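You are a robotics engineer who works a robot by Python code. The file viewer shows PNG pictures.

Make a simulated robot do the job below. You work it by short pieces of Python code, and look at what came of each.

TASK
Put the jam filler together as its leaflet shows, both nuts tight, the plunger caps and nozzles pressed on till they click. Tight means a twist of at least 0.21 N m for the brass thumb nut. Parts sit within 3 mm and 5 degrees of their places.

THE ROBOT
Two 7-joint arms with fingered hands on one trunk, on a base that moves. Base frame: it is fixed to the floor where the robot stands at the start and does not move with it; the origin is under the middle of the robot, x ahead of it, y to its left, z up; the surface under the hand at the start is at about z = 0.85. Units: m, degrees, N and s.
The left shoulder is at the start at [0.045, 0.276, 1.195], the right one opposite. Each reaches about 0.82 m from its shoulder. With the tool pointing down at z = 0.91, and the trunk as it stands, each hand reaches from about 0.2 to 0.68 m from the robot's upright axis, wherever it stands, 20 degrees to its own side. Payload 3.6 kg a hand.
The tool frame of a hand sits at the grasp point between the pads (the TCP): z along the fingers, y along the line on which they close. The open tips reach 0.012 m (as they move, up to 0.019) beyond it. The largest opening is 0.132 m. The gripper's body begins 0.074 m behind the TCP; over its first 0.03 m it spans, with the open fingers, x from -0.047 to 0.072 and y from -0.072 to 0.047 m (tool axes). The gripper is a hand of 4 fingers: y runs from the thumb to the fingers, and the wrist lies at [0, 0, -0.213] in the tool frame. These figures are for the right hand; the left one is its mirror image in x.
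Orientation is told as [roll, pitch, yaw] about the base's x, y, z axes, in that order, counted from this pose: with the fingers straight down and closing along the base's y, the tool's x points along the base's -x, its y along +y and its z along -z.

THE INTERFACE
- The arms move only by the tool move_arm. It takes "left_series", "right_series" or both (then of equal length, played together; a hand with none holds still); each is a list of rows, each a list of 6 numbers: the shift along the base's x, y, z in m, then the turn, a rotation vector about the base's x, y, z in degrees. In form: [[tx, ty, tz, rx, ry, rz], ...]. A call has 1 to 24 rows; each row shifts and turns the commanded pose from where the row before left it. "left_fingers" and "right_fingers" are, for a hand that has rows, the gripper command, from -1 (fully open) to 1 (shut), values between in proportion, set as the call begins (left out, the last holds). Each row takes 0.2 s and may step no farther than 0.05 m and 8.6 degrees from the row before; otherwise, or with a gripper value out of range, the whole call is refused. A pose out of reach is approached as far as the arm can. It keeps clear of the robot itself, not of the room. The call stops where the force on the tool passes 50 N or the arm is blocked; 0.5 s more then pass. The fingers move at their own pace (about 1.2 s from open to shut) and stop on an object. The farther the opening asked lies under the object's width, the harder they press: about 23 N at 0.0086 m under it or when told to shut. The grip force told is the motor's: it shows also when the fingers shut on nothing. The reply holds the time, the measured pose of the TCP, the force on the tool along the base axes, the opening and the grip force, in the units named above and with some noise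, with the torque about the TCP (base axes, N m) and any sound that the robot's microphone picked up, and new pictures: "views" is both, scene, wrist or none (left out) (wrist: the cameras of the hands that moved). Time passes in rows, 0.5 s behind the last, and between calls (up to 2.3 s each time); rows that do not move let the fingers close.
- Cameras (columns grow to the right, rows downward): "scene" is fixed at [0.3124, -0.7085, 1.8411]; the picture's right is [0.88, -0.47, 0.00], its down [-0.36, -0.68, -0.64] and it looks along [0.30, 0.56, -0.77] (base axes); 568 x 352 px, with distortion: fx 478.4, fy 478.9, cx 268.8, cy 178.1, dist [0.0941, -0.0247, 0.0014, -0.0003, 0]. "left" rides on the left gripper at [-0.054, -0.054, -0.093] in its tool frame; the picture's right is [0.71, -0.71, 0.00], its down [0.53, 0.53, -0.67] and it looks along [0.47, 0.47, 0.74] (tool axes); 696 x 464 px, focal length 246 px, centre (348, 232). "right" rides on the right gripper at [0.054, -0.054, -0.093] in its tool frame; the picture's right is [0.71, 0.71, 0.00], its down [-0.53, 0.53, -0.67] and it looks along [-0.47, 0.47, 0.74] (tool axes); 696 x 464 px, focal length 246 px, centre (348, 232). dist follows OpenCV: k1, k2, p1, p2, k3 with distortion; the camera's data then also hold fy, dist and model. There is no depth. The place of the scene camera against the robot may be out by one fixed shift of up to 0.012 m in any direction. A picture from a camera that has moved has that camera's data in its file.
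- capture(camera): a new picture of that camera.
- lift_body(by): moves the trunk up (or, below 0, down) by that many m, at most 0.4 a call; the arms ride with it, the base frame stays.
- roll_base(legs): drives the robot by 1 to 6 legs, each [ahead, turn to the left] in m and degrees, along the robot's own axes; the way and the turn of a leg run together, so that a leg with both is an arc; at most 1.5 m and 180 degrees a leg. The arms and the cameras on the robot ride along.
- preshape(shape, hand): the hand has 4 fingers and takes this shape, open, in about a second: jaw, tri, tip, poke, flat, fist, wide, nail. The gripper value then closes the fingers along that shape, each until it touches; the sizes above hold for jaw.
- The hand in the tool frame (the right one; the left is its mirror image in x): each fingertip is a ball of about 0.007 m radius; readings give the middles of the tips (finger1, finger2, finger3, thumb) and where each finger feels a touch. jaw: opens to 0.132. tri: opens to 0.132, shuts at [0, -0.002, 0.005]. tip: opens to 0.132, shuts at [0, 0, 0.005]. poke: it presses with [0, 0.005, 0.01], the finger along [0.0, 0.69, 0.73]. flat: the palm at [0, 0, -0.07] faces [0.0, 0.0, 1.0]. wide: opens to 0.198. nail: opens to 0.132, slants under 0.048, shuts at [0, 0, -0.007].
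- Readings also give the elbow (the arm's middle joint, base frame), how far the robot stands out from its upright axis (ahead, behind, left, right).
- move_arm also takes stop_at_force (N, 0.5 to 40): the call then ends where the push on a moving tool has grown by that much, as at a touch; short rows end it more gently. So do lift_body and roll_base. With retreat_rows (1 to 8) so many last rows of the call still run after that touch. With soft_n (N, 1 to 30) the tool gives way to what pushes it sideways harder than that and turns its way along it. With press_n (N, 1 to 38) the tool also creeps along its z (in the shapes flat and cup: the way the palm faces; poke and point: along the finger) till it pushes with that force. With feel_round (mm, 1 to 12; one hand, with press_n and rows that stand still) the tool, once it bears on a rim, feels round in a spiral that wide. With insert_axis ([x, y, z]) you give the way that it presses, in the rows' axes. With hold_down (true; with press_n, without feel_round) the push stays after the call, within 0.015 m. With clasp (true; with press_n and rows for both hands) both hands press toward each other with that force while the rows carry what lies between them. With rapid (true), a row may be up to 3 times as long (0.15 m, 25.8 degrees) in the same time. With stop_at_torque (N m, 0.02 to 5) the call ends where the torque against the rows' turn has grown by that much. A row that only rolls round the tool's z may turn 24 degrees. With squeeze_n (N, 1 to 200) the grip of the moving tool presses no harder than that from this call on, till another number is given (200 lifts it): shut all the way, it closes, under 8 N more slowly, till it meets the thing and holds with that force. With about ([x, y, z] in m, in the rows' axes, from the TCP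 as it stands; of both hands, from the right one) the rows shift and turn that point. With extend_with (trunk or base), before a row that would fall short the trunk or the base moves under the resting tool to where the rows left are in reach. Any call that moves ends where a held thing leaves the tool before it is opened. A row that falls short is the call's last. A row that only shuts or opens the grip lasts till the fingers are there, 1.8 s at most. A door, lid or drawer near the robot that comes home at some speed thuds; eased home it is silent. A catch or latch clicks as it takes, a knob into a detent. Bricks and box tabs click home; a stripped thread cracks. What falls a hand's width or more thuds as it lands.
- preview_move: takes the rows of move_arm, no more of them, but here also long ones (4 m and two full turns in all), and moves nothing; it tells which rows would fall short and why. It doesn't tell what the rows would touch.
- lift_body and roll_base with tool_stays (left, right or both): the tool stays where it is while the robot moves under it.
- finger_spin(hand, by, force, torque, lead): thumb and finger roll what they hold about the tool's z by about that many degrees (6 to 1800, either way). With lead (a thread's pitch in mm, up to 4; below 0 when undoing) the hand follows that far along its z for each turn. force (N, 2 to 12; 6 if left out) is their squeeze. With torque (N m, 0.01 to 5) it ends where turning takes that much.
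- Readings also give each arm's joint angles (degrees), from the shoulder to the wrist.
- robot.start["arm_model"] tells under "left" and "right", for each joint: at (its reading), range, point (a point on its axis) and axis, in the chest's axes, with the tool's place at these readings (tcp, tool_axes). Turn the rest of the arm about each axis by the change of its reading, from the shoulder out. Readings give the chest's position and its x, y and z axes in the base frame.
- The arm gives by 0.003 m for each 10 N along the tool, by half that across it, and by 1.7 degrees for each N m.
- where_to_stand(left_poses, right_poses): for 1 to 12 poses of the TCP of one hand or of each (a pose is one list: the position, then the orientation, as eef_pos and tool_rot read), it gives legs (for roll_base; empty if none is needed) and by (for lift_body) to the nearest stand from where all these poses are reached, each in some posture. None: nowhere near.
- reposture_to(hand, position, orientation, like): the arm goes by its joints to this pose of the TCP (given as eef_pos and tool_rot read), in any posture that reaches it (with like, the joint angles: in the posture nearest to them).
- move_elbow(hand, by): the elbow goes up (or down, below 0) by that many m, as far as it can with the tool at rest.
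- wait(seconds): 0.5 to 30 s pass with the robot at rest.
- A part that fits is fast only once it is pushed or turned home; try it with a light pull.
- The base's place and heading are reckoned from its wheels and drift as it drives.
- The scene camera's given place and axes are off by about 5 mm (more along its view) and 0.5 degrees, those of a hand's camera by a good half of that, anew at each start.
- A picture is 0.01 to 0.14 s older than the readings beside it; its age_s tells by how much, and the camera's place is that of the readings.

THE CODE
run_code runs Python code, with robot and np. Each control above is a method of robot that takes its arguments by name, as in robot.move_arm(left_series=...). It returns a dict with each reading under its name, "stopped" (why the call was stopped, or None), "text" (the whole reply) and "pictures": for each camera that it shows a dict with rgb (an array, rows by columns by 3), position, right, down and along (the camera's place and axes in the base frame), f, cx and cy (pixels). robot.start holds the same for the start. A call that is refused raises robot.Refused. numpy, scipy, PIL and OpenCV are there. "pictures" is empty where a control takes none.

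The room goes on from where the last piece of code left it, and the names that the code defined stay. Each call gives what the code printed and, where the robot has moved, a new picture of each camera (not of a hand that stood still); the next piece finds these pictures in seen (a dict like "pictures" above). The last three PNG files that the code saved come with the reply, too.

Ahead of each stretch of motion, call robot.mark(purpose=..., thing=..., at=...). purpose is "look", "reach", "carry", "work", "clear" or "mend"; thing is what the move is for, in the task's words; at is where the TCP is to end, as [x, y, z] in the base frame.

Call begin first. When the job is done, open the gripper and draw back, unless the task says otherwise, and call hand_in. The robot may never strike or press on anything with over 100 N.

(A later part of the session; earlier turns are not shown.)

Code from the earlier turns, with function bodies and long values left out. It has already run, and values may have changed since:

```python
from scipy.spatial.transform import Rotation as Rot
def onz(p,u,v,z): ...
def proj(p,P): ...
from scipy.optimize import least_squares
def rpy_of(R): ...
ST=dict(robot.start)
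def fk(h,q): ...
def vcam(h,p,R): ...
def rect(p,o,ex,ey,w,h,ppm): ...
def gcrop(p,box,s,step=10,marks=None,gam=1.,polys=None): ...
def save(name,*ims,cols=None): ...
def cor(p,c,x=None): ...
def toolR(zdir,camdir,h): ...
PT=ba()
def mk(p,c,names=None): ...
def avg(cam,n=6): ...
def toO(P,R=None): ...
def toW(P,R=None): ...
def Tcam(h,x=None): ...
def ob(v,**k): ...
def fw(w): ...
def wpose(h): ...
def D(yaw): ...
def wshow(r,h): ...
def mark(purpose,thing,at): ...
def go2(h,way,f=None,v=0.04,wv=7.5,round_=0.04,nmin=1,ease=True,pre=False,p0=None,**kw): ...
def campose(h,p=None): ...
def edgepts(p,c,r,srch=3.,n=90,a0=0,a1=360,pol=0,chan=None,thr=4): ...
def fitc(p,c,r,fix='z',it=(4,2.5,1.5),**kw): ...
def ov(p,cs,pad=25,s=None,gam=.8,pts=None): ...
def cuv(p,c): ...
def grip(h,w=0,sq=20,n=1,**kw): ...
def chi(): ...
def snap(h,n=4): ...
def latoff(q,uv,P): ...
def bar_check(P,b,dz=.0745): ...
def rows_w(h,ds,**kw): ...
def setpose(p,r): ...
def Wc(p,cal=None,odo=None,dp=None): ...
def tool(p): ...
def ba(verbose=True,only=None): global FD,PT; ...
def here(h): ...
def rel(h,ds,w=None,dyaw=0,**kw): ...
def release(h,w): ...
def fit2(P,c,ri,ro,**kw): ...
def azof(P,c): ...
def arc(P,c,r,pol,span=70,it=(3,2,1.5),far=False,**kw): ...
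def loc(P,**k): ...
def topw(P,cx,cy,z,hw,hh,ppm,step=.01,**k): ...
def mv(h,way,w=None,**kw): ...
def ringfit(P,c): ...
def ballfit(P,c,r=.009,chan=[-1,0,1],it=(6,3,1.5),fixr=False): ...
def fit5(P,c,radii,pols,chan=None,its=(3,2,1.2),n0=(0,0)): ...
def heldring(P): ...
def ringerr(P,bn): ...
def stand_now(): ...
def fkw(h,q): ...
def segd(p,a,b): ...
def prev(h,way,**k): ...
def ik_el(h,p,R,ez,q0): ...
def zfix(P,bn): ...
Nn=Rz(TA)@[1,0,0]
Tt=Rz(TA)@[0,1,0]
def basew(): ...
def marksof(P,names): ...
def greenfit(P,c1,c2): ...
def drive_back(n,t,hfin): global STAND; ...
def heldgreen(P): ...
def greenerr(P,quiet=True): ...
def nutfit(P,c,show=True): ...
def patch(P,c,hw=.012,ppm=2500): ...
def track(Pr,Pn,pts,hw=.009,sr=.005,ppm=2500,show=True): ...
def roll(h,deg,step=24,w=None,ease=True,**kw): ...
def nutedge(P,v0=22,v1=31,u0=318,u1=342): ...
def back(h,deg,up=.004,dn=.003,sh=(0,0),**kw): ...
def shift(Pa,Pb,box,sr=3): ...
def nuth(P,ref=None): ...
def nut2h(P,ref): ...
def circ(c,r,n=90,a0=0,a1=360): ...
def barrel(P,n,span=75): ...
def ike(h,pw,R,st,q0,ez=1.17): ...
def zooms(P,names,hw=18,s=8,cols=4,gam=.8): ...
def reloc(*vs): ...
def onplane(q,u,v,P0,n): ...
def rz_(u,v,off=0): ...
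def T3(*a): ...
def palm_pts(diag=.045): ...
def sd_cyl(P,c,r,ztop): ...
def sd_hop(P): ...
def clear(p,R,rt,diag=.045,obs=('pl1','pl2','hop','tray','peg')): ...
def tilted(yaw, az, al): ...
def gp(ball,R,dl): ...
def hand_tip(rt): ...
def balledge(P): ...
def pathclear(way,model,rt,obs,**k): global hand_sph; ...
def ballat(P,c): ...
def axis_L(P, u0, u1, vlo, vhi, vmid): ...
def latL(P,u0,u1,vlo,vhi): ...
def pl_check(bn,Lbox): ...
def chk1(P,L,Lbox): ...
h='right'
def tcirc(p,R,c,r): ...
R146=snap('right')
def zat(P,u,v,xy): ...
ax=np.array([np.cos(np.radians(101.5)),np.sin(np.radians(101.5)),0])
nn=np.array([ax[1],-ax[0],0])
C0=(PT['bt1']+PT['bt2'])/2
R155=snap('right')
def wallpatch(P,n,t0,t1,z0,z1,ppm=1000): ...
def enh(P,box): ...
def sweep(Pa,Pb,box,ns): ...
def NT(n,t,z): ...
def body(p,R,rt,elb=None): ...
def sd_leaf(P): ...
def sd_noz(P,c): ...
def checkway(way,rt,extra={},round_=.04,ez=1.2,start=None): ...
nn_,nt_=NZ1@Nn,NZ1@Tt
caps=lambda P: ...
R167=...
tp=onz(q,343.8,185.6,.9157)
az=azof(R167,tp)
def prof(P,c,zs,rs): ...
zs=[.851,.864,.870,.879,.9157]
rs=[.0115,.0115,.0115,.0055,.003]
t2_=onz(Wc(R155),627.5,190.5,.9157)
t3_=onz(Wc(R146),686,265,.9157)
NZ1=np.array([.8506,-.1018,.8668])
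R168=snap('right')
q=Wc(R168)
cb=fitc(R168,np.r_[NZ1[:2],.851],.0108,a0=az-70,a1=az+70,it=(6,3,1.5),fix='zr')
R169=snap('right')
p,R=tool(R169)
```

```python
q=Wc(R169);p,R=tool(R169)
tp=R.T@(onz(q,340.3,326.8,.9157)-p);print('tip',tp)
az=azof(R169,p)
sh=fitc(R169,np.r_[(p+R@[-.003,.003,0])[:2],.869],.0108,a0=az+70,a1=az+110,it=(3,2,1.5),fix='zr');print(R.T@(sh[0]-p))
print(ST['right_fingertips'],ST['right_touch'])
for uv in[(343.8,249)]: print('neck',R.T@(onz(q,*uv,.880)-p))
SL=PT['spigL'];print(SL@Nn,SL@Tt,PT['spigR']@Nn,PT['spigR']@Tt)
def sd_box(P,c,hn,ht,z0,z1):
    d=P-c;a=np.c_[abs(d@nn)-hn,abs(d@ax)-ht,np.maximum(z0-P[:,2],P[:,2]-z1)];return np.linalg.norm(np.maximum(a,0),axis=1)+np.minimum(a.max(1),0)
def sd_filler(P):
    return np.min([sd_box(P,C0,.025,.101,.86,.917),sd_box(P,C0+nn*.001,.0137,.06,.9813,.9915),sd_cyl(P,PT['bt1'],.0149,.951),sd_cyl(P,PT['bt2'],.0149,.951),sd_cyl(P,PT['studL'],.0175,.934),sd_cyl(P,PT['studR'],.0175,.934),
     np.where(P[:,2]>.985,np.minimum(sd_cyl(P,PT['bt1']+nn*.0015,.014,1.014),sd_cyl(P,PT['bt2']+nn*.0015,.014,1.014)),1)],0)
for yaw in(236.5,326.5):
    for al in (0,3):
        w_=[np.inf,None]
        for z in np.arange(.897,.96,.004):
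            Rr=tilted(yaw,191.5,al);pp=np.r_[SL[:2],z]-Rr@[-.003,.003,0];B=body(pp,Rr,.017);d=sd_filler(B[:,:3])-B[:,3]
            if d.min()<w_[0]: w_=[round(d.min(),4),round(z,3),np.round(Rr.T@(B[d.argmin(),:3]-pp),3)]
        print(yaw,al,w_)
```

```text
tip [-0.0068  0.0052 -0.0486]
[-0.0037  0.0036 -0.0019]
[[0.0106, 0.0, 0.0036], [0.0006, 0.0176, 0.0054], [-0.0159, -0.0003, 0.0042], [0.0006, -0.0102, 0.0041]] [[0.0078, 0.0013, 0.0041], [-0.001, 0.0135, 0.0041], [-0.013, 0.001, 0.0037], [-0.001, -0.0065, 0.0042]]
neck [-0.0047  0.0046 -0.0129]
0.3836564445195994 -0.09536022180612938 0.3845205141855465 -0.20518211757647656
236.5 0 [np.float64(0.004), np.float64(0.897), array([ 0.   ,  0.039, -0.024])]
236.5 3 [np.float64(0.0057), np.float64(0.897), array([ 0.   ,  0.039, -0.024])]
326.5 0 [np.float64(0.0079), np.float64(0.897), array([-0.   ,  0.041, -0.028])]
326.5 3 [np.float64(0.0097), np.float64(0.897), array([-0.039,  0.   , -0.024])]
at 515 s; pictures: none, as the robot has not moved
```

```python
def upright(yaw,a_t):
    R0=D(yaw);a=R0@(np.array(a_t)/np.linalg.norm(a_t));k=np.cross(a,[0,0,1.]);s=np.linalg.norm(k)
    return Rot.from_rotvec(k/s*np.arcsin(s)).as_matrix()@R0
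a_t=np.array([-.0029,.0014,-.0467]);nb_t=np.array([-.0023,.003,.016])
RN=upright(326.5,a_t);pN=SL+[0,0,.024]-RN@nb_t;print(pN,rpy_of(RN))
way=[(NT(nn_,nt_-.004,.92),tilted(160,281,2.3)),(NT(.808,-.276,.985),tilted(161,281,2.5)),(NT(.76,-.282,1.035),tilted(175,281,2)),(NT(.56,-.19,1.058),D(240)),(NT(.365,-.10,1.058),D(295)),(NT(.368,-.096,.98),upright(322,a_t)),(pN,RN)]
checkway(way,.017,dict(hop=sd_hop,filler=sd_filler),round_=.04)
if mv(h,way,pre=True):
    print('ok')
```

```text
[ 0.3902 -0.0205  0.9341] [  1.7171  -3.5518 -33.5532]
leaf (0.0113, [-0.029, -0.034, -0.085], [0.814, -0.266, 0.896])
wall (0.0457, [0.062, -0.062, -0.115], [0.815, -0.265, 0.877])
table (0.0133, [0.0, 0.017, 0.005], [0.815, -0.265, 0.877])
hop (0.034, [-0.0, 0.043, -0.032], [0.806, -0.275, 0.973])
filler (0.0212, [-0.042, 0.0, -0.039], [0.379, -0.096, 0.934])
q min [ 37.  40. -83.  78. -94.  65. -74.   0.] max [ 86.  90. -24. 125. -79. 103.   5.   0.] end [ 86.  40. -83. 119. -94.  84. -74.   0.]
27 rows; every row is in reach
ok
at 515 s; pictures: scene
```

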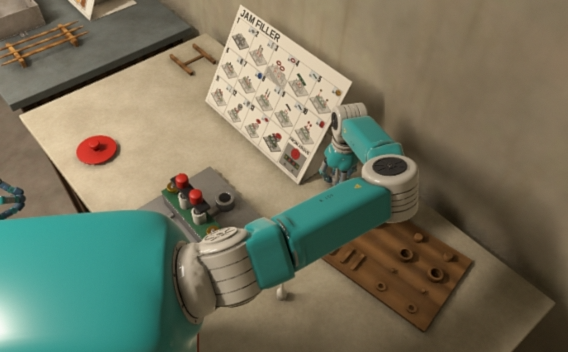

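```python
kw=dict(v=.046,wv=8.4)
if mv(h,way,pre=True,**kw):
    mark('carry','white nozzle',SL+[0,0,.004])
    r=mv(h,way,**kw)
    R170=snap('right');L108=snap('left');print(ST['right_joint angles'],toW(ST['right_elbow']))
    q=Wc(R170);p,R=tool(R170);ql=Wc(L108);nb=p+R@nb_t;nt=p+R@(nb_t+a_t/.0467*.0647);print(p,nb,nt)
    save('b.png',gcrop(R170,(305,130,385,335),5,10,marks=proj(q,np.array([SL,nt])),gam=.7),gcrop(L108,(320,115,420,190),8,10,gam=.7,marks=proj(ql,np.array([SL,nb,nt]))))
```

```text
24 rows; every row is in reach
t=520.3 stop: None | W [ 0.3876 -0.0229  0.9371] [  1.6  -3.4 -33.5] F [0.7, -0.6, -0.9] M [-0.02, -0.01, 0.0] w 0.0173 g 19.6
    right_touch [[0.009, 0.0016, 0.004], [-0.0014, 0.0126, 0.0045], [-0.0135, 0.0009, 0.0039], [-0.0007, -0.008, 0.0038]]
[77.0, 38.2, -72.6, 119.5, -98.2, 93.7, -73.5] [ 0.6403 -0.1312  1.1542]
[ 0.3881 -0.0226  0.9364] [ 0.3927 -0.0215  0.9207] [ 0.3928 -0.0215  0.9856]
at 520 s; pictures: scene, right, b.png
```

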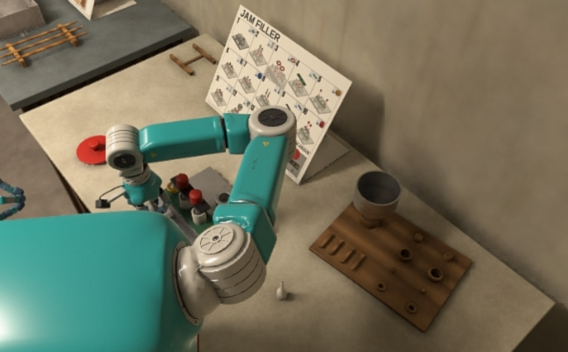

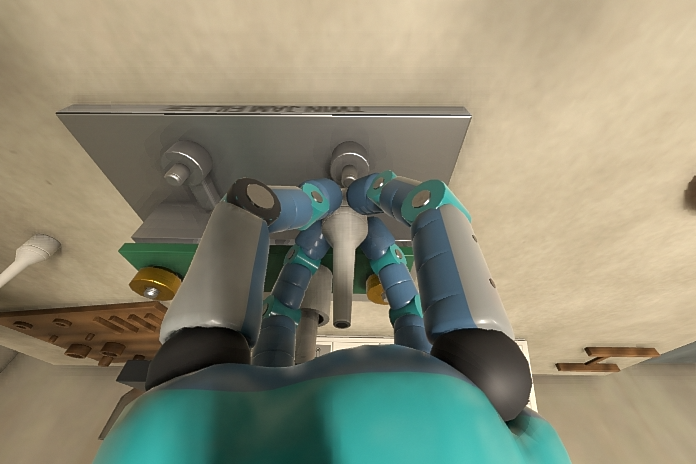

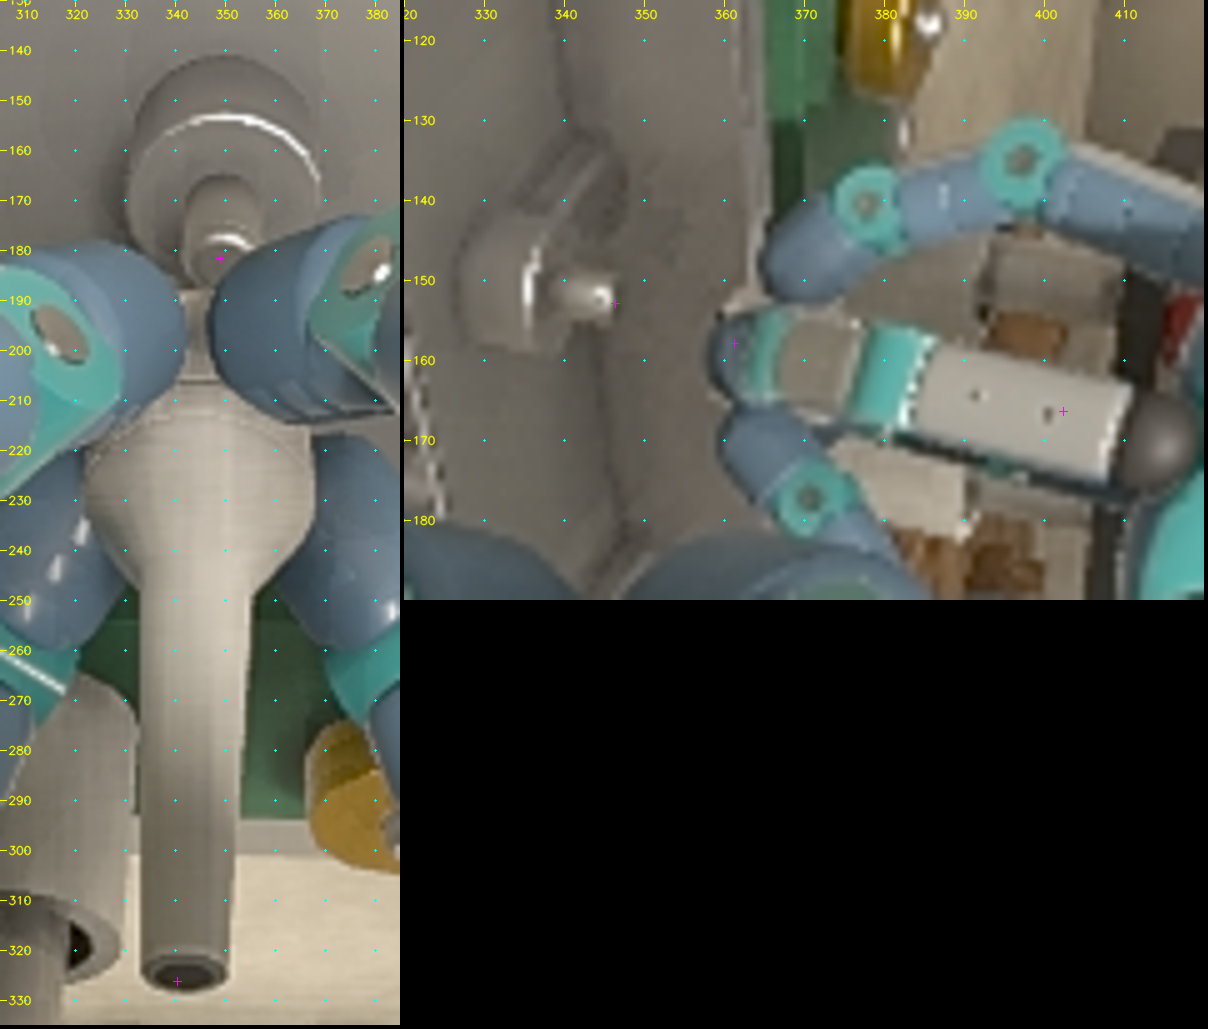

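```python
save('a.png',gcrop(R168,(315,178,375,335),7,10,gam=.5),gcrop(R170,(315,178,375,335),7,10,gam=.8))
q=Wc(R170);azs=azof(R170,SL)
for z in(.879,.881,.883):
    c=fitc(R170,onz(q,349.7,170,z),.013,a0=azs-85,a1=azs+85,it=(3,2,1.5));print(c)
print(fitc(R170,np.r_[c[0][:2],.865],.013,a0=azs-70,a1=azs+70,it=(3,2,1.5)))
print(onz(q,349.5,182,.894),onz(q,172.5,181,.894),SL,PT['spigR'])
save('b.png',gcrop(R170,(320,132,380,195),12,10,gam=.8),gcrop(R170,(150,135,220,195),8,10,gam=.8))
```

```text
(array([ 0.3965, -0.0186,  0.879 ]), np.float64(0.01291854260294526), 81, 0.05)
(array([ 0.3953, -0.0189,  0.881 ]), np.float64(0.012732683525797006), 81, 0.06)
(array([ 0.3941, -0.0191,  0.883 ]), np.float64(0.01255036183776326), 82, 0.06)
(array([ 0.3955, -0.0192,  0.865 ]), np.float64(0.012642190934835294), 89, 0.07)
[ 0.3953 -0.0191  0.894 ] [ 0.4176 -0.1267  0.894 ] [ 0.3949 -0.0194  0.8944] [ 0.4169 -0.127   0.8934]
at 520 s; pictures: a.png, b.png
```

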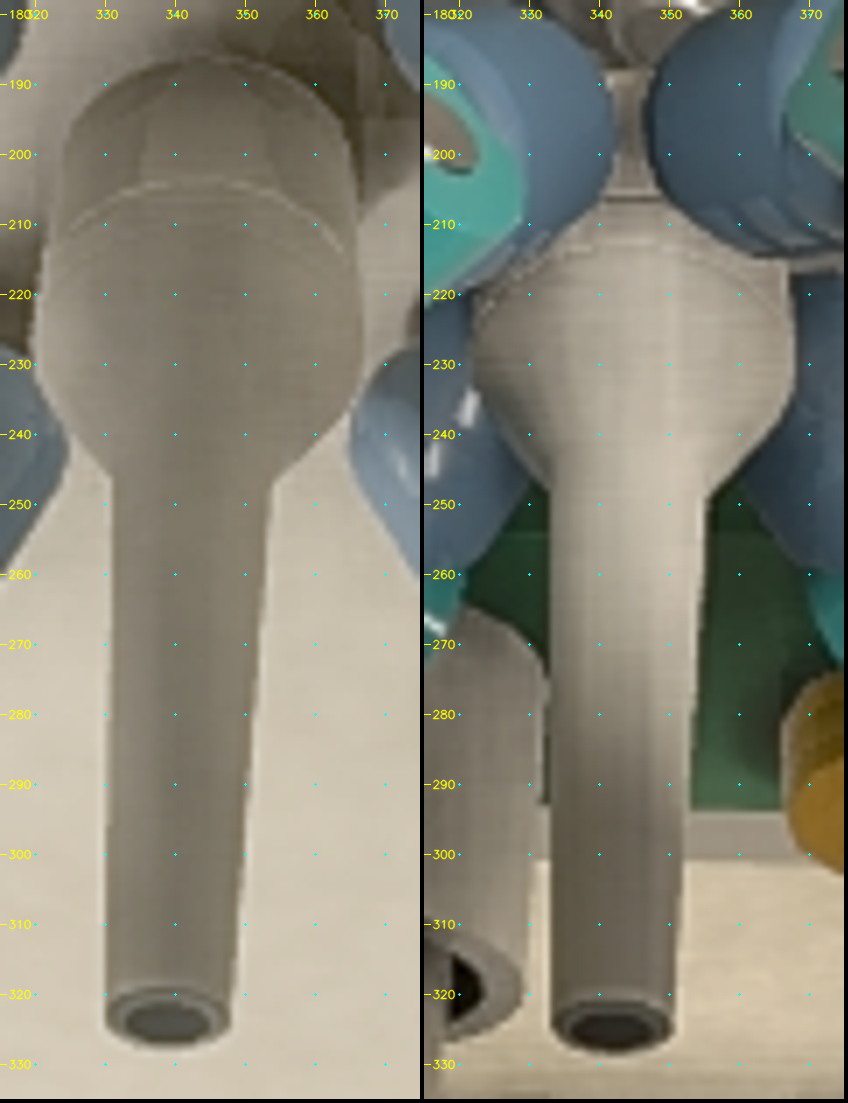

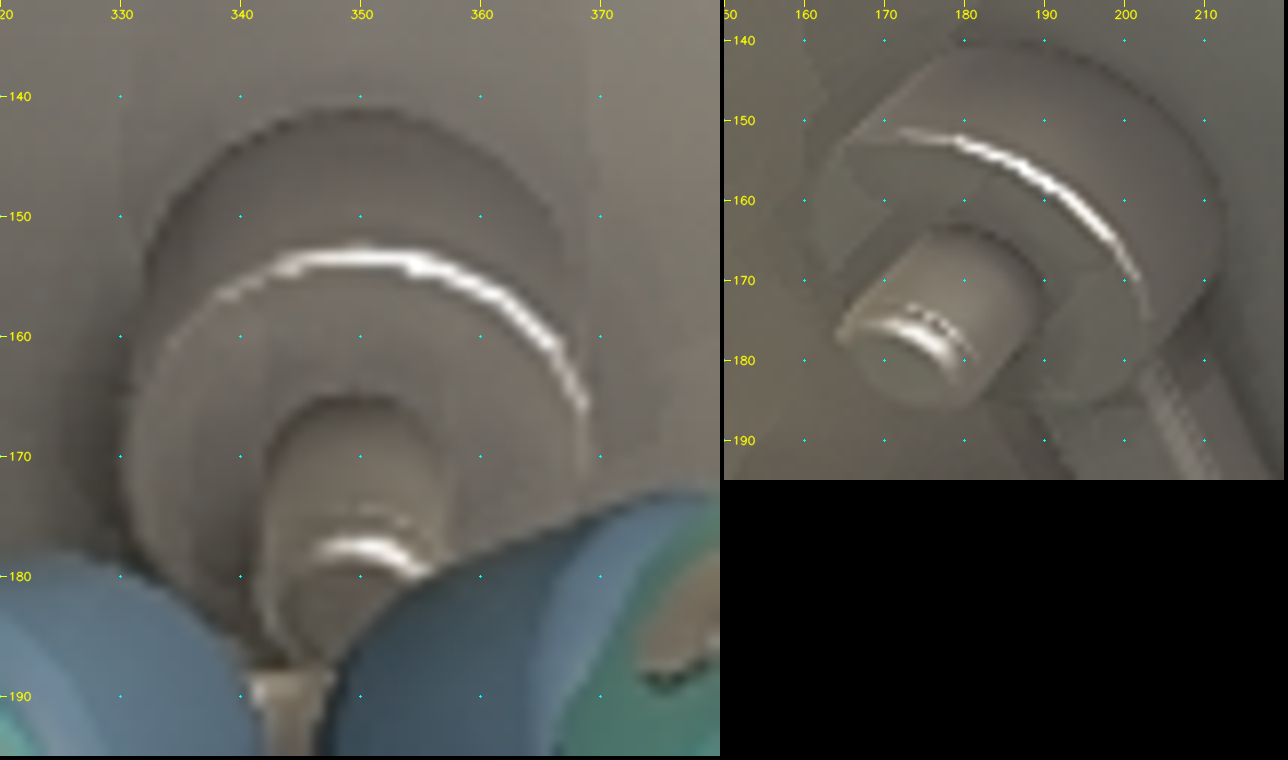

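```python
def nozmodel():
    q=Wc(R168);c=np.array([.8497,-.1024,.851]);cam=q['position'];e=cam-c;e[2]=0;e/=np.linalg.norm(e)
    pl=lambda u,v,off:onplane(q,u,v,c+e*off,e)-c
    tip=pl(338.9,323.4,0);neck=(pl(331,246.3,0)+pl(353.9,247,0))/2;gr=pl(343.5,203.5,.0108);bo=pl(344.5,186.2,.0108);sh=(pl(319.8,225,0)+pl(366.8,226,0))/2
    s=np.cross([0,0,1],e);return {k:np.array([v@e,v@s,v[2]]) for k,v in dict(tip=tip,neck=neck,gr=gr,bo=bo,sh=sh).items()}
NM=nozmodel();print(NM)
def nozfit(P,obs,touch,z0):
    q=Wc(P);p,R=tool(P);e=np.array([1,-1,0])/2**.5;zt=np.array([0,0,-1.]);s=np.cross(zt,e);B=np.c_[e,s,zt]
    def un(x): return x[:3],Rot.from_rotvec([x[3],x[4],0]).as_matrix()@B
    def f(x):
        c,Q=un(x);res=[]
        for k,uv in obs.items():
            d=proj(q,p+R@(c+Q@NM[k]))[0]-uv;res+=list(d/{'gr':[1.5,.4],'bo':[1.5,.4],'sh':[.3,1.5]}.get(k,[.3,.5]))
        m=c+Q[:,2]*(c[2]-.004)
        return np.r_[res,(m[:2]-touch)/.0006,(c[2]-z0)/.001]
    s_=least_squares(f,[*touch,z0,0,0],x_scale=[.001]*3+[.01]*2);c,Q=un(s_.x);print('base',c,'axis',Q[:,2],'res',np.round(s_.fun,1));return c,Q[:,2]
nb_t,a_t=nozfit(R170,dict(tip=(341.8,324.6),neck=(344.25,248.7),gr=(344,206.2),bo=(344,188.2),sh=(344.9,227)),np.array([-.0026,.003]),.016)
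p,R=tool(R170);SL=np.array([.3954,-.019,.894]);print(p+R@nb_t,R@a_t,SL-(p+R@nb_t))
```

```text
{'tip': array([-0.    ,  0.0003,  0.0649]), 'neck': array([0.    , 0.0002, 0.0306]), 'gr': array([0.0108, 0.0006, 0.0146]), 'bo': array([0.0108, 0.0006, 0.0002]), 'sh': array([-0.    ,  0.0003,  0.0169])}
base [-0.0015  0.0028  0.016 ] axis [-0.0475  0.0236 -0.9986] res [ 0.1 -0.2 -0.1 -0.  -0.1  0.6  0.5 -0.3 -0.2  0.   0.8  0.1 -0. ]
[ 0.3919 -0.0213  0.9207] [-0.0132  0.0022  0.9999] [ 0.0035  0.0023 -0.0267]
at 520 s; pictures: none, as the robot has not moved
```

```python
r=rows_w(h,[[.002,.0013,-.005],[.0011,.0007,-.011],[0,0,-.006]])
R171=snap('right');L109=snap('left')
SRr=np.array([.4176,-.1267,.894]);refs=[SL*[1,1,0]+[-.009,-.002,.881],SRr,PT['pFL'],PT['pFR']]
track(R170,R171,refs,hw=.008)
q=Wc(R171);p,R=tool(R171);nb=p+R@nb_t;print(p,nb,SL-nb);ql=Wc(L109)
print(fitc(R171,np.r_[SL[:2],.865],.01264,a0=azs-60,a1=azs+60,it=(3,2,1.5),fix='zr'),fitc(R171,np.r_[SL[:2],.881],.01273,a0=azs-45,a1=azs+45,it=(3,2,1.5),fix='zr'))
save('b.png',gcrop(R171,(305,140,385,240),7,10,marks=proj(q,np.array([SL,nb])),gam=.7),gcrop(L109,(320,125,390,190),9,10,gam=.7,marks=proj(ql,np.array([SL,nb]))))
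```

```text
t=521.4 stop: None | W [ 0.3936 -0.021   0.9143] [  1.8  -3.5 -33.6] F [-0.9, 0.0, 0.4] M [-0.02, -0.02, -0.01] w 0.0168 g 20.3
    right_touch [[0.0077, 0.0015, 0.0043], [-0.0013, 0.0129, 0.0034], [-0.0129, 0.0006, 0.0046], [-0.0011, -0.0083, 0.0042]]
track dp [-0.13  0.47  0.44] ncc [0.91, 0.9, 0.8, None] res [-0.2  0.1  0.1  0.3  0.1 -0.4]
[ 0.3936 -0.02    0.915 ] [ 0.3975 -0.0187  0.8993] [-0.0021 -0.0003 -0.0053]
(array([ 0.3954, -0.0191,  0.865 ]), 0.01264, 90, 0.06) (array([ 0.3953, -0.0188,  0.881 ]), 0.01273, 84, 0.05)
at 521 s; pictures: scene, right, b.png
```

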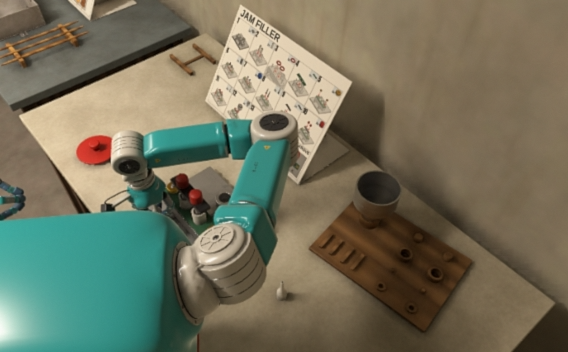

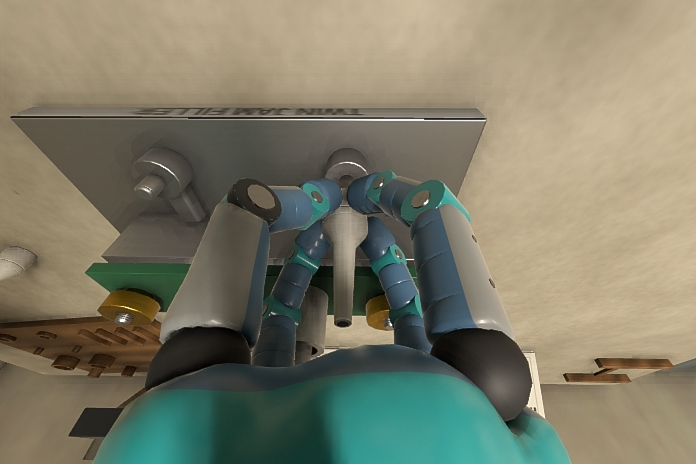

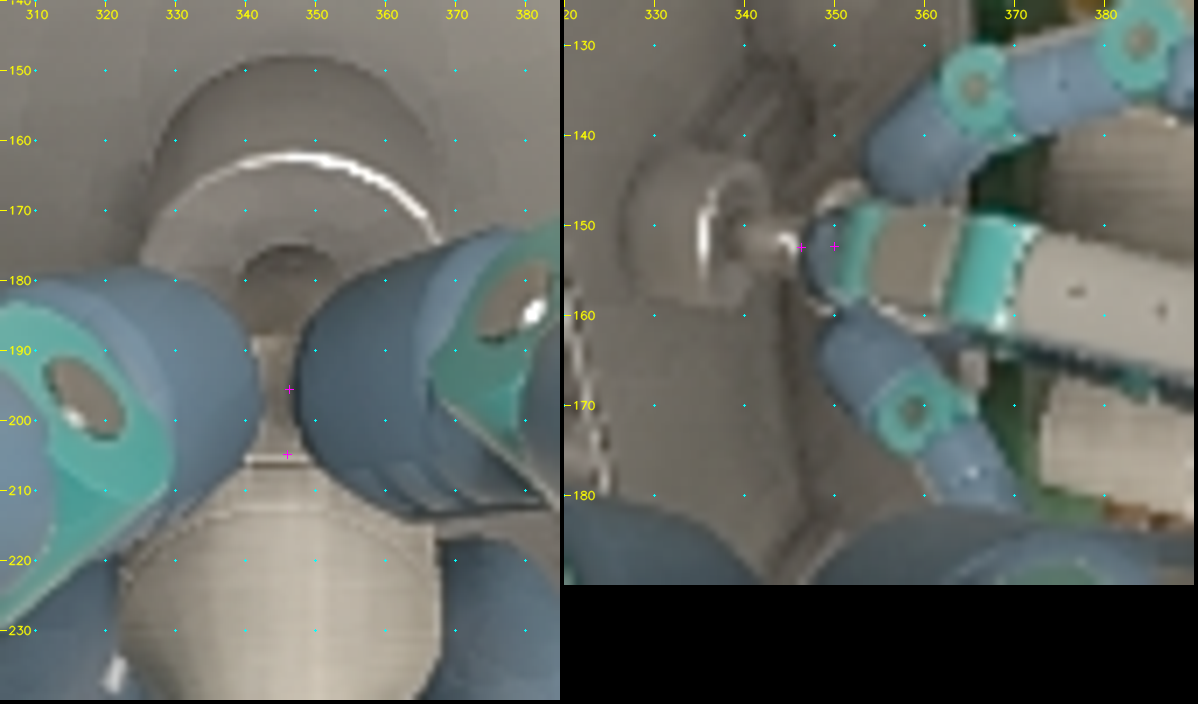

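```python
r=rows_w(h,[[-.0015,-.0002,-.0028]])
R172=snap('right')
track(R170,R172,refs,hw=.008)
q=Wc(R172);p,R=tool(R172);nb=p+R@nb_t;print(p,nb,SL-nb)
print(fitc(R172,np.r_[SL[:2],.865],.01264,a0=azs-60,a1=azs+60,it=(3,2,1.5),fix='zr'),fitc(R172,np.r_[SL[:2],.881],.01273,a0=azs-45,a1=azs+45,it=(3,2,1.5),fix='zr'))
```

```text
t=522.1 stop: None | W [ 0.3924 -0.0205  0.9099] [  1.8  -3.5 -33.6] F [0.5, -0.6, -0.3] M [-0.02, 0.0, 0.03] w 0.0172 g 19.9
    right_touch [[0.0081, 0.0009, 0.0043], [-0.0014, 0.0127, 0.0038], [-0.0128, 0.0012, 0.0039], [-0.0008, -0.0081, 0.0038]]
track dp [0.06 0.51 0.4 ] ncc [0.8, 0.89, 0.75, None] res [-0.1 -0.   0.1  0.4  0.  -0.3]
[ 0.3917 -0.0202  0.9108] [ 0.3955 -0.0188  0.895 ] [-0.0001 -0.0002 -0.001 ]
(array([ 0.3955, -0.0192,  0.865 ]), 0.01264, 90, 0.06) (array([ 0.3953, -0.019 ,  0.881 ]), 0.01273, 64, 0.06)
at 522 s; pictures: scene, right
```

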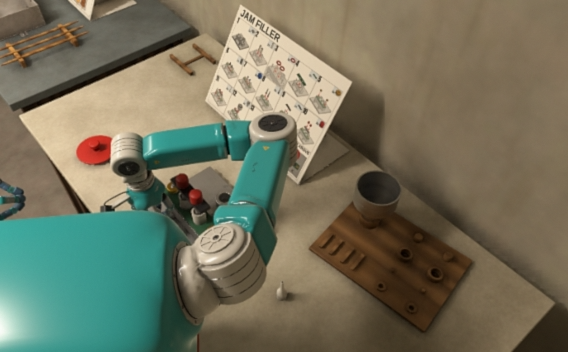

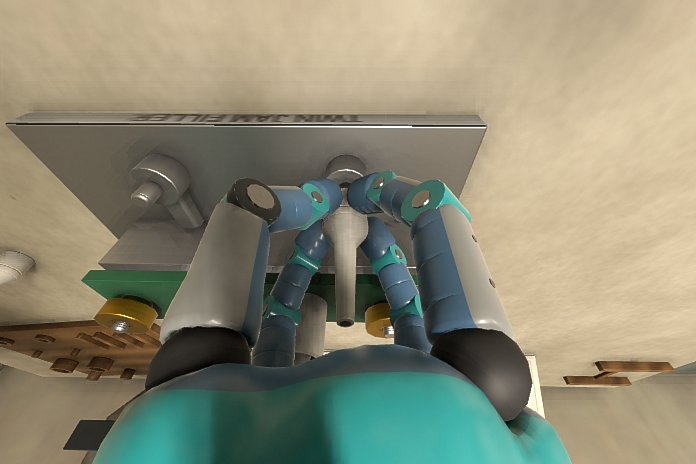

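```python
r=rows_w(h,[[0,0,-.002],[0,0,-.003],[0,0,-.003],[0,0,-.003]],stop_at_force=3)
R173=snap('right');L110=snap('left')
track(R170,R173,refs,hw=.008)
q=Wc(R173);p,R=tool(R173);nb=p+R@nb_t;print(p,nb,SL-nb);ql=Wc(L110)
save('b.png',gcrop(R173,(305,150,385,335),5,10,gam=.7),gcrop(L110,(320,125,390,190),9,10,gam=.7,marks=proj(ql,np.array([SL,nb]))))
```

```text
t=523.4 stop: stopped in row 4 (right hand): the force on the tool changed by as much as was asked; the commanded pose now lies on the row's line, as far along as the tool got | W [ 0.3904 -0.0207  0.9054] [  1.8  -3.5 -33.6] F [-0.3, 0.0, -1.8] M [-0.03, 0.01, 0.0] w 0.0166 g 20.2
   > stopped in row 4 (right hand): the force on the tool changed by as much as was asked; the commanded pose now lies on the row's line, as far along as the tool got
    right_touch [[0.0078, 0.0009, 0.0042], [-0.0006, 0.0127, 0.0042], [-0.0138, 0.0008, 0.0044], [-0.0005, -0.0076, 0.004]]
track dp [0.15 0.26 0.15] ncc [0.61, 0.88, 0.93, None] res [ 0.2 -0.1 -0.1  0.  -0.1  0.1]
[ 0.3906 -0.0201  0.9053] [ 0.3945 -0.0187  0.8895] [ 0.0009 -0.0003  0.0045]
at 523 s; pictures: scene, right, b.png
```

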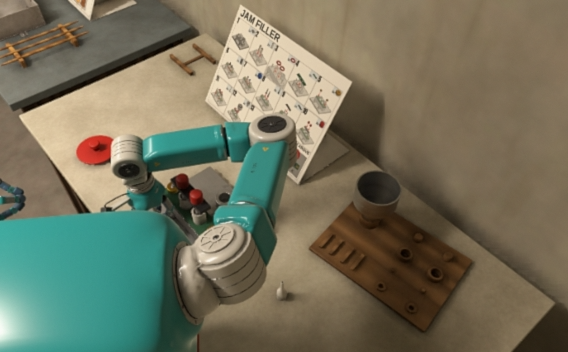

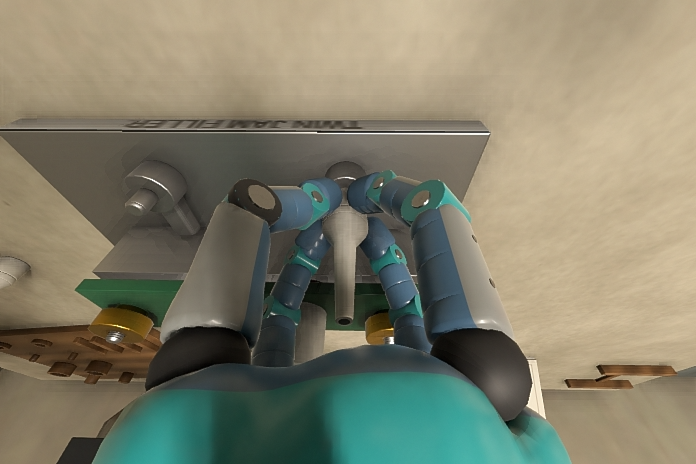

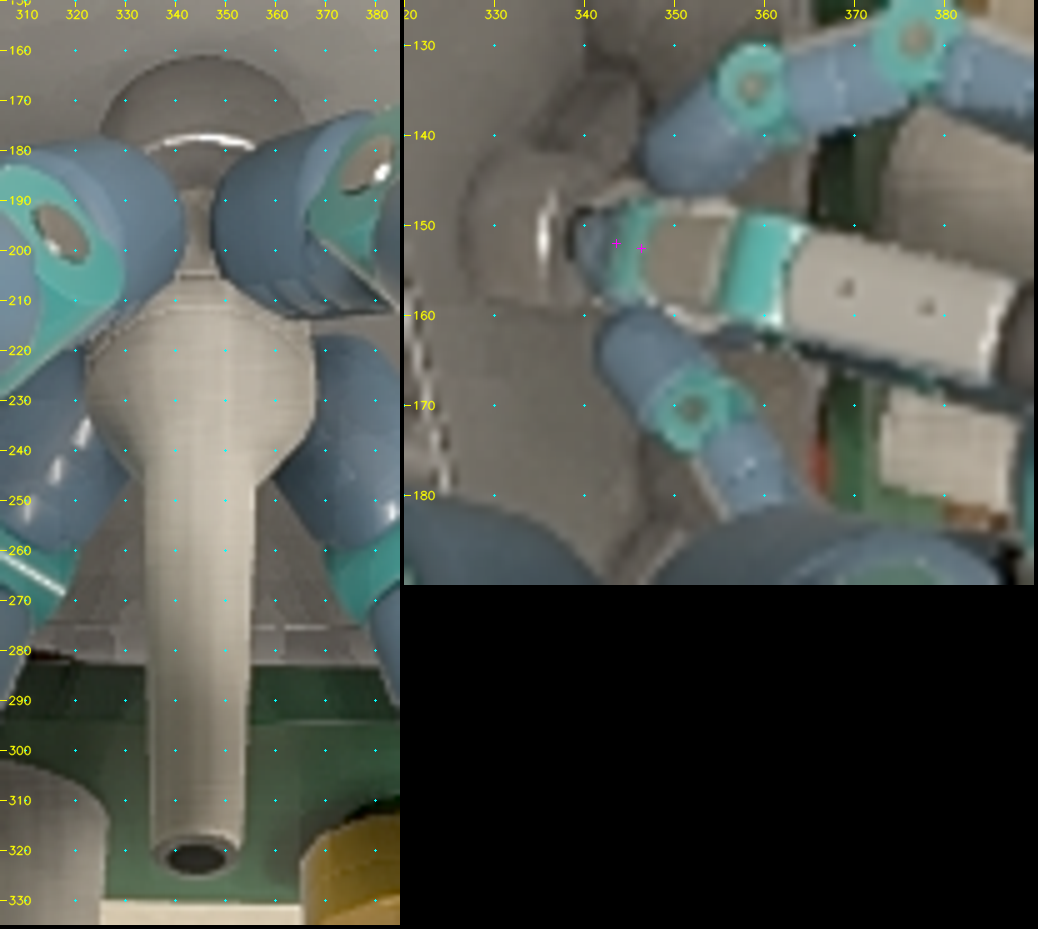

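```python
tc=np.array(ST['right_touch']);print(tc)
nb2,a2=nozfit(R173,dict(tip=(344.3,321.3),neck=(345,247),gr=(344.5,205.3),bo=(344.5,187.5),sh=(345.1,226)),np.array([-.0026,.003]),.0163)
print(p+R@nb2,R@a2,SL)
save('b.png',gcrop(R172,(315,178,375,335),7,10,gam=.8),gcrop(R173,(315,178,375,335),7,10,gam=.8))
```

```text
[[ 0.0078  0.0009  0.0042]
 [-0.0006  0.0127  0.0042]
 [-0.0138  0.0008  0.0044]
 [-0.0005 -0.0076  0.004 ]]
base [-0.0018  0.0029  0.0168] axis [-0.025   0.0228 -0.9994] res [ 0.  -0.  -0.1  0.2 -0.3 -0.1 -0.   0.1 -0.   0.   0.7  0.3  0.5]
[ 0.3949 -0.0188  0.8888] [-0.0345  0.0123  0.9993] [ 0.3954 -0.019   0.894 ]
at 523 s; pictures: b.png
```

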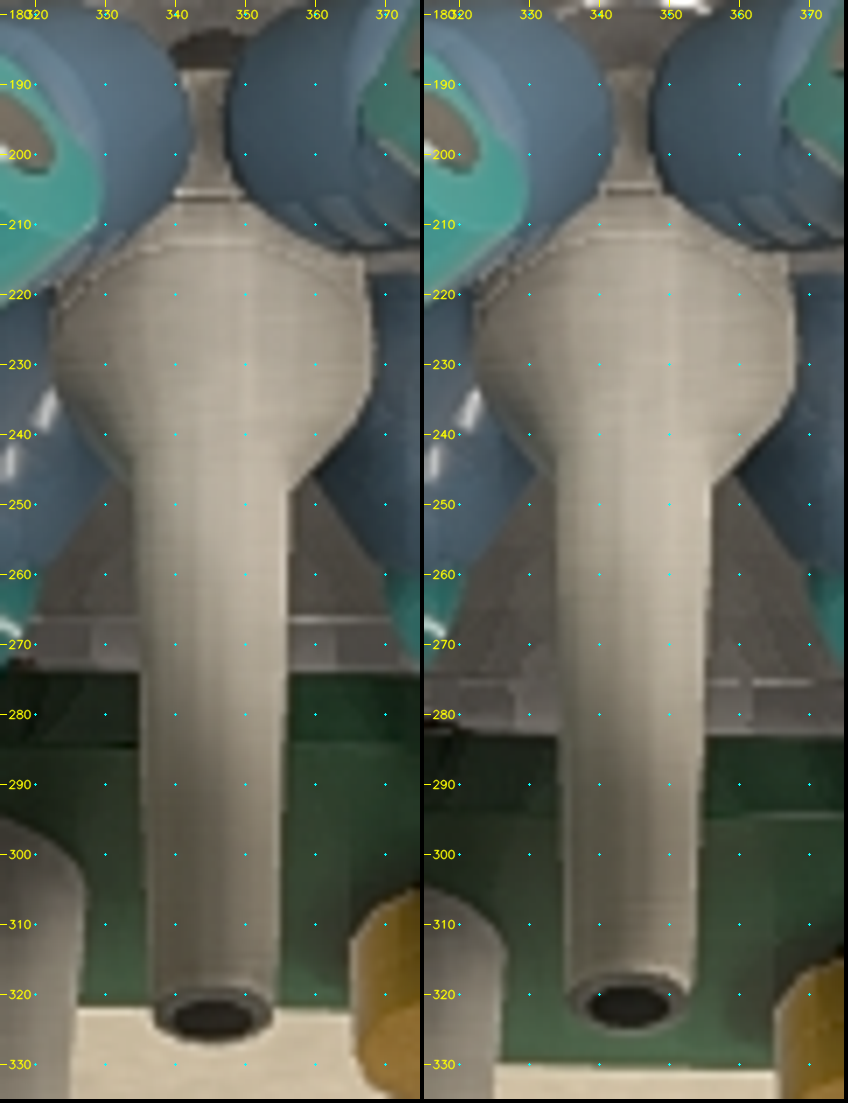

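```python
mark('work','white nozzle',SL+[-.003,0,.003])
r=rows_w(h,[[.0008,-.0002,-.001,.5,1.5,0]]+[[0,0,-.0017]]*8,stop_at_force=18)
R174=snap('right');L111=snap('left')
track(R170,R174,refs,hw=.008)
q=Wc(R174);p,R=tool(R174);nb=p+R@nb2;print(p,nb,SL-nb);ql=Wc(L111)
save('b.png',gcrop(R174,(305,150,385,340),5,10,gam=.7),gcrop(L111,(320,125,390,190),9,10,gam=.7,marks=proj(ql,np.array([SL,nb]))))
```

```text
t=525.7 stop: None | W [ 0.3906 -0.0205  0.8963] [  1.8  -1.8 -33.4] F [0.4, -0.4, 11.5] M [0.01, -0.01, 0.01] w 0.0186 g 19.7
   > heard: snap
    right_touch [[0.0082, 0.0009, 0.0038], [-0.0006, 0.0129, 0.0044], [-0.0127, 0.0016, 0.0034], [-0.0009, -0.0079, 0.0037]]
track dp [0.92 0.78 0.37] ncc [None, 0.88, 0.81, None] res [ 0.  0.  0. -0.]
[ 0.3913 -0.0201  0.897 ] [ 0.3952 -0.0186  0.8804] [ 0.0002 -0.0004  0.0136]
at 526 s; pictures: scene, right, b.png
```

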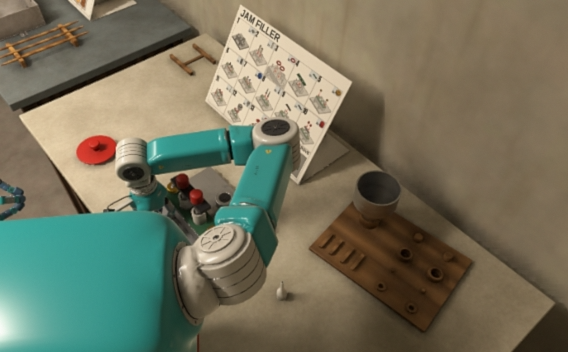

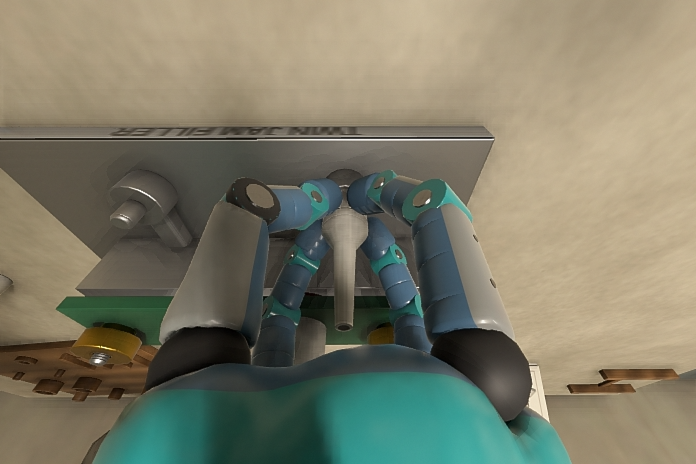

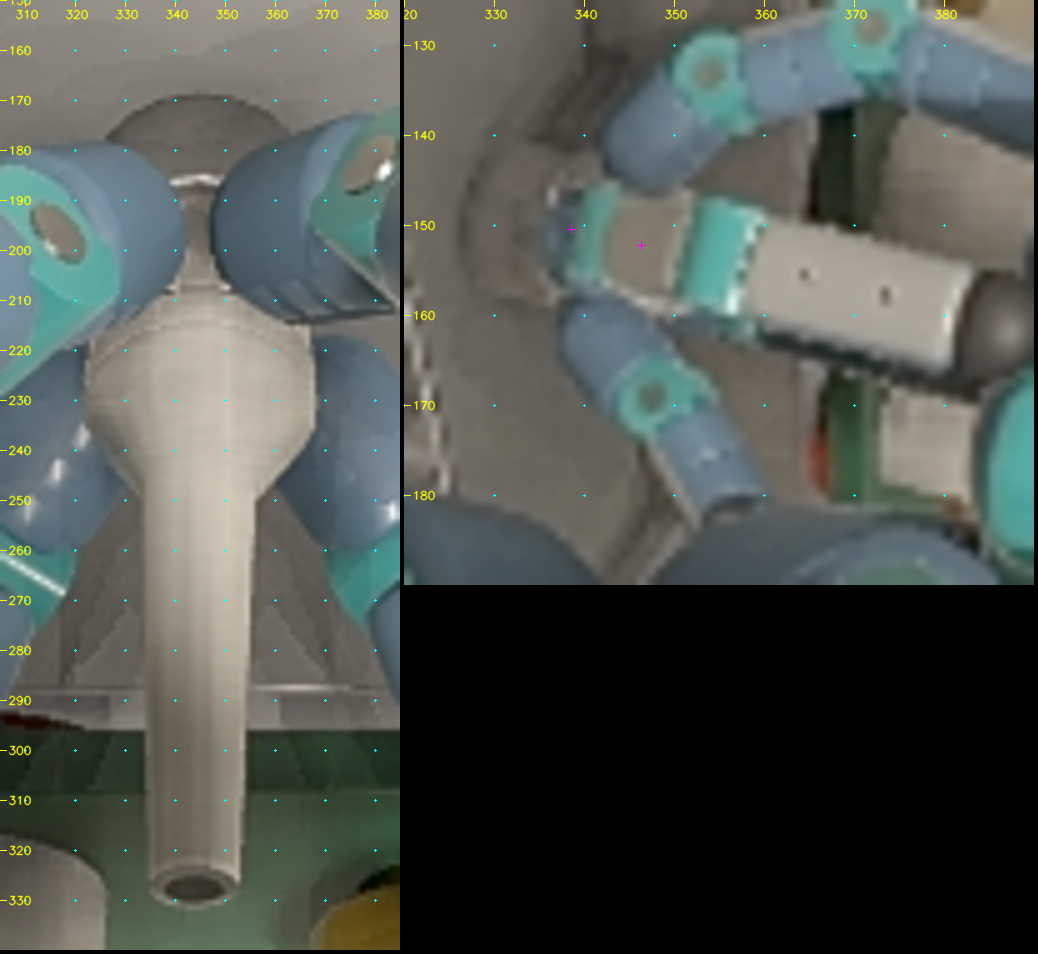

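```python
r=rows_w(h,[[0,0,.0025],[0,0,.0025],[0,0,.002],[0,0,0],[0,0,0],[0,0,0]]);print(r.get('right_mean force'))
R175=snap('right');track(R170,R175,refs,hw=.008);print(tool(R175)[0])
save('b.png',gcrop(R174,(305,150,385,340),5,10,gam=.7),gcrop(R175,(305,150,385,340),5,10,gam=.7))
```

```text
t=527.4 stop: None | W [ 0.3916 -0.0199  0.8973] [  1.4  -1.9 -33.5] F [-1.5, 3.1, 0.0] M [0.0, 0.04, 0.01] w 0.0186 g 20.0
    right_touch [[0.008, 0.0011, 0.0038], [-0.0009, 0.0128, 0.004], [-0.0135, 0.0007, 0.0028], [-0.0008, -0.0074, 0.0039]]
[-1.38, 2.18, -0.47]
track dp [ 0.37 -0.21  0.37] ncc [None, 0.89, 0.87, None] res [-0.  -0.   0.   0.1]
[ 0.3917 -0.0202  0.8975]
at 527 s; pictures: scene, b.png
```

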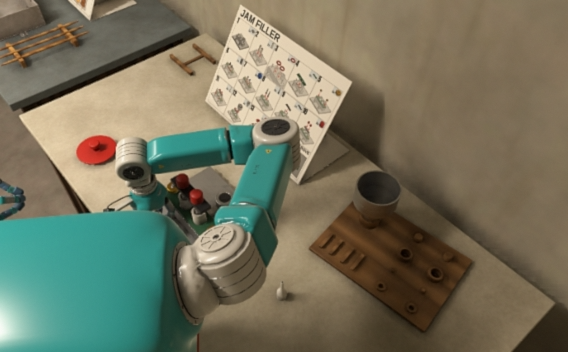

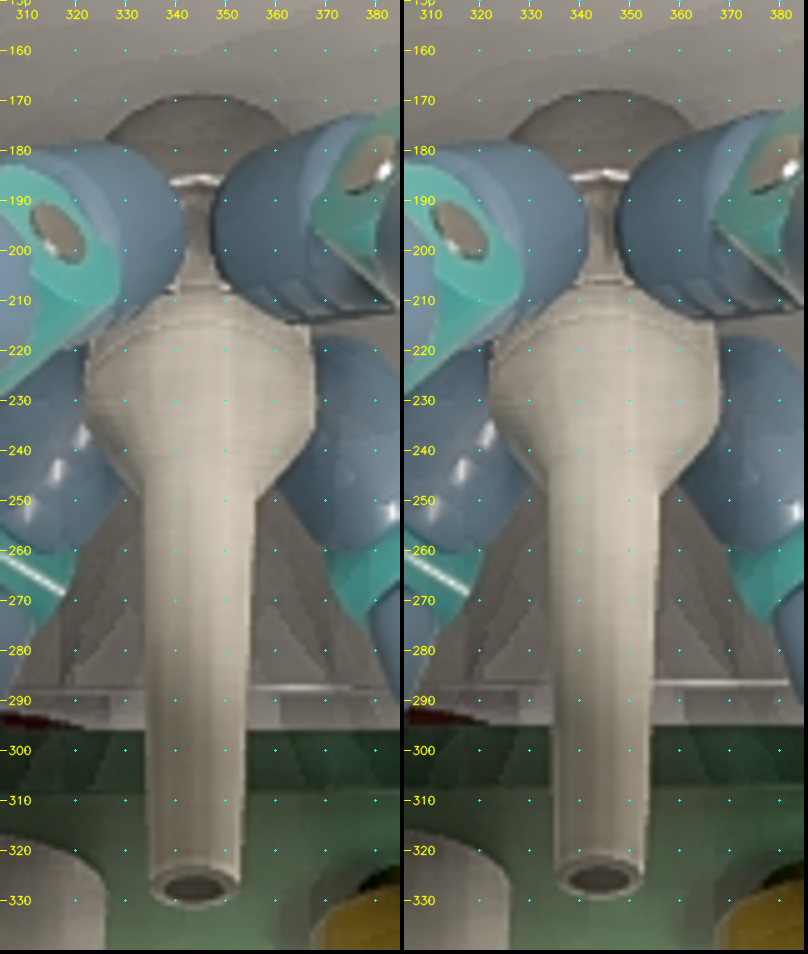

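```python
r=rows_w(h,[[-.0003,.0005,.0015],[0,0,0],[0,0,0],[0,0,0]]);print(r.get('right_mean force'))
R176=snap('right');track(R170,R176,refs,hw=.008);print(tool(R176)[0])
save('b.png',gcrop(R175,(305,150,385,340),5,10,gam=.7),gcrop(R176,(305,150,385,340),5,10,gam=.7))
```

```text
t=528.7 stop: None | W [ 0.3923 -0.0211  0.8976] [  1.1  -1.8 -33.4] F [-3.2, -0.1, -5.7] M [0.02, 0.06, 0.01] w 0.0179 g 20.4
    right_touch [[0.0086, 0.001, 0.0046], [-0.0012, 0.0134, 0.0041], [-0.0125, 0.0019, 0.0032], [-0.0011, -0.0081, 0.0042]]
[-2.67, 0.77, -5.26]
track dp [-0.33  0.3   0.53] ncc [None, 0.88, 0.87, None] res [-0.  0.  0. -0.]
[ 0.3918 -0.0201  0.8981]
at 529 s; pictures: scene, b.png
```

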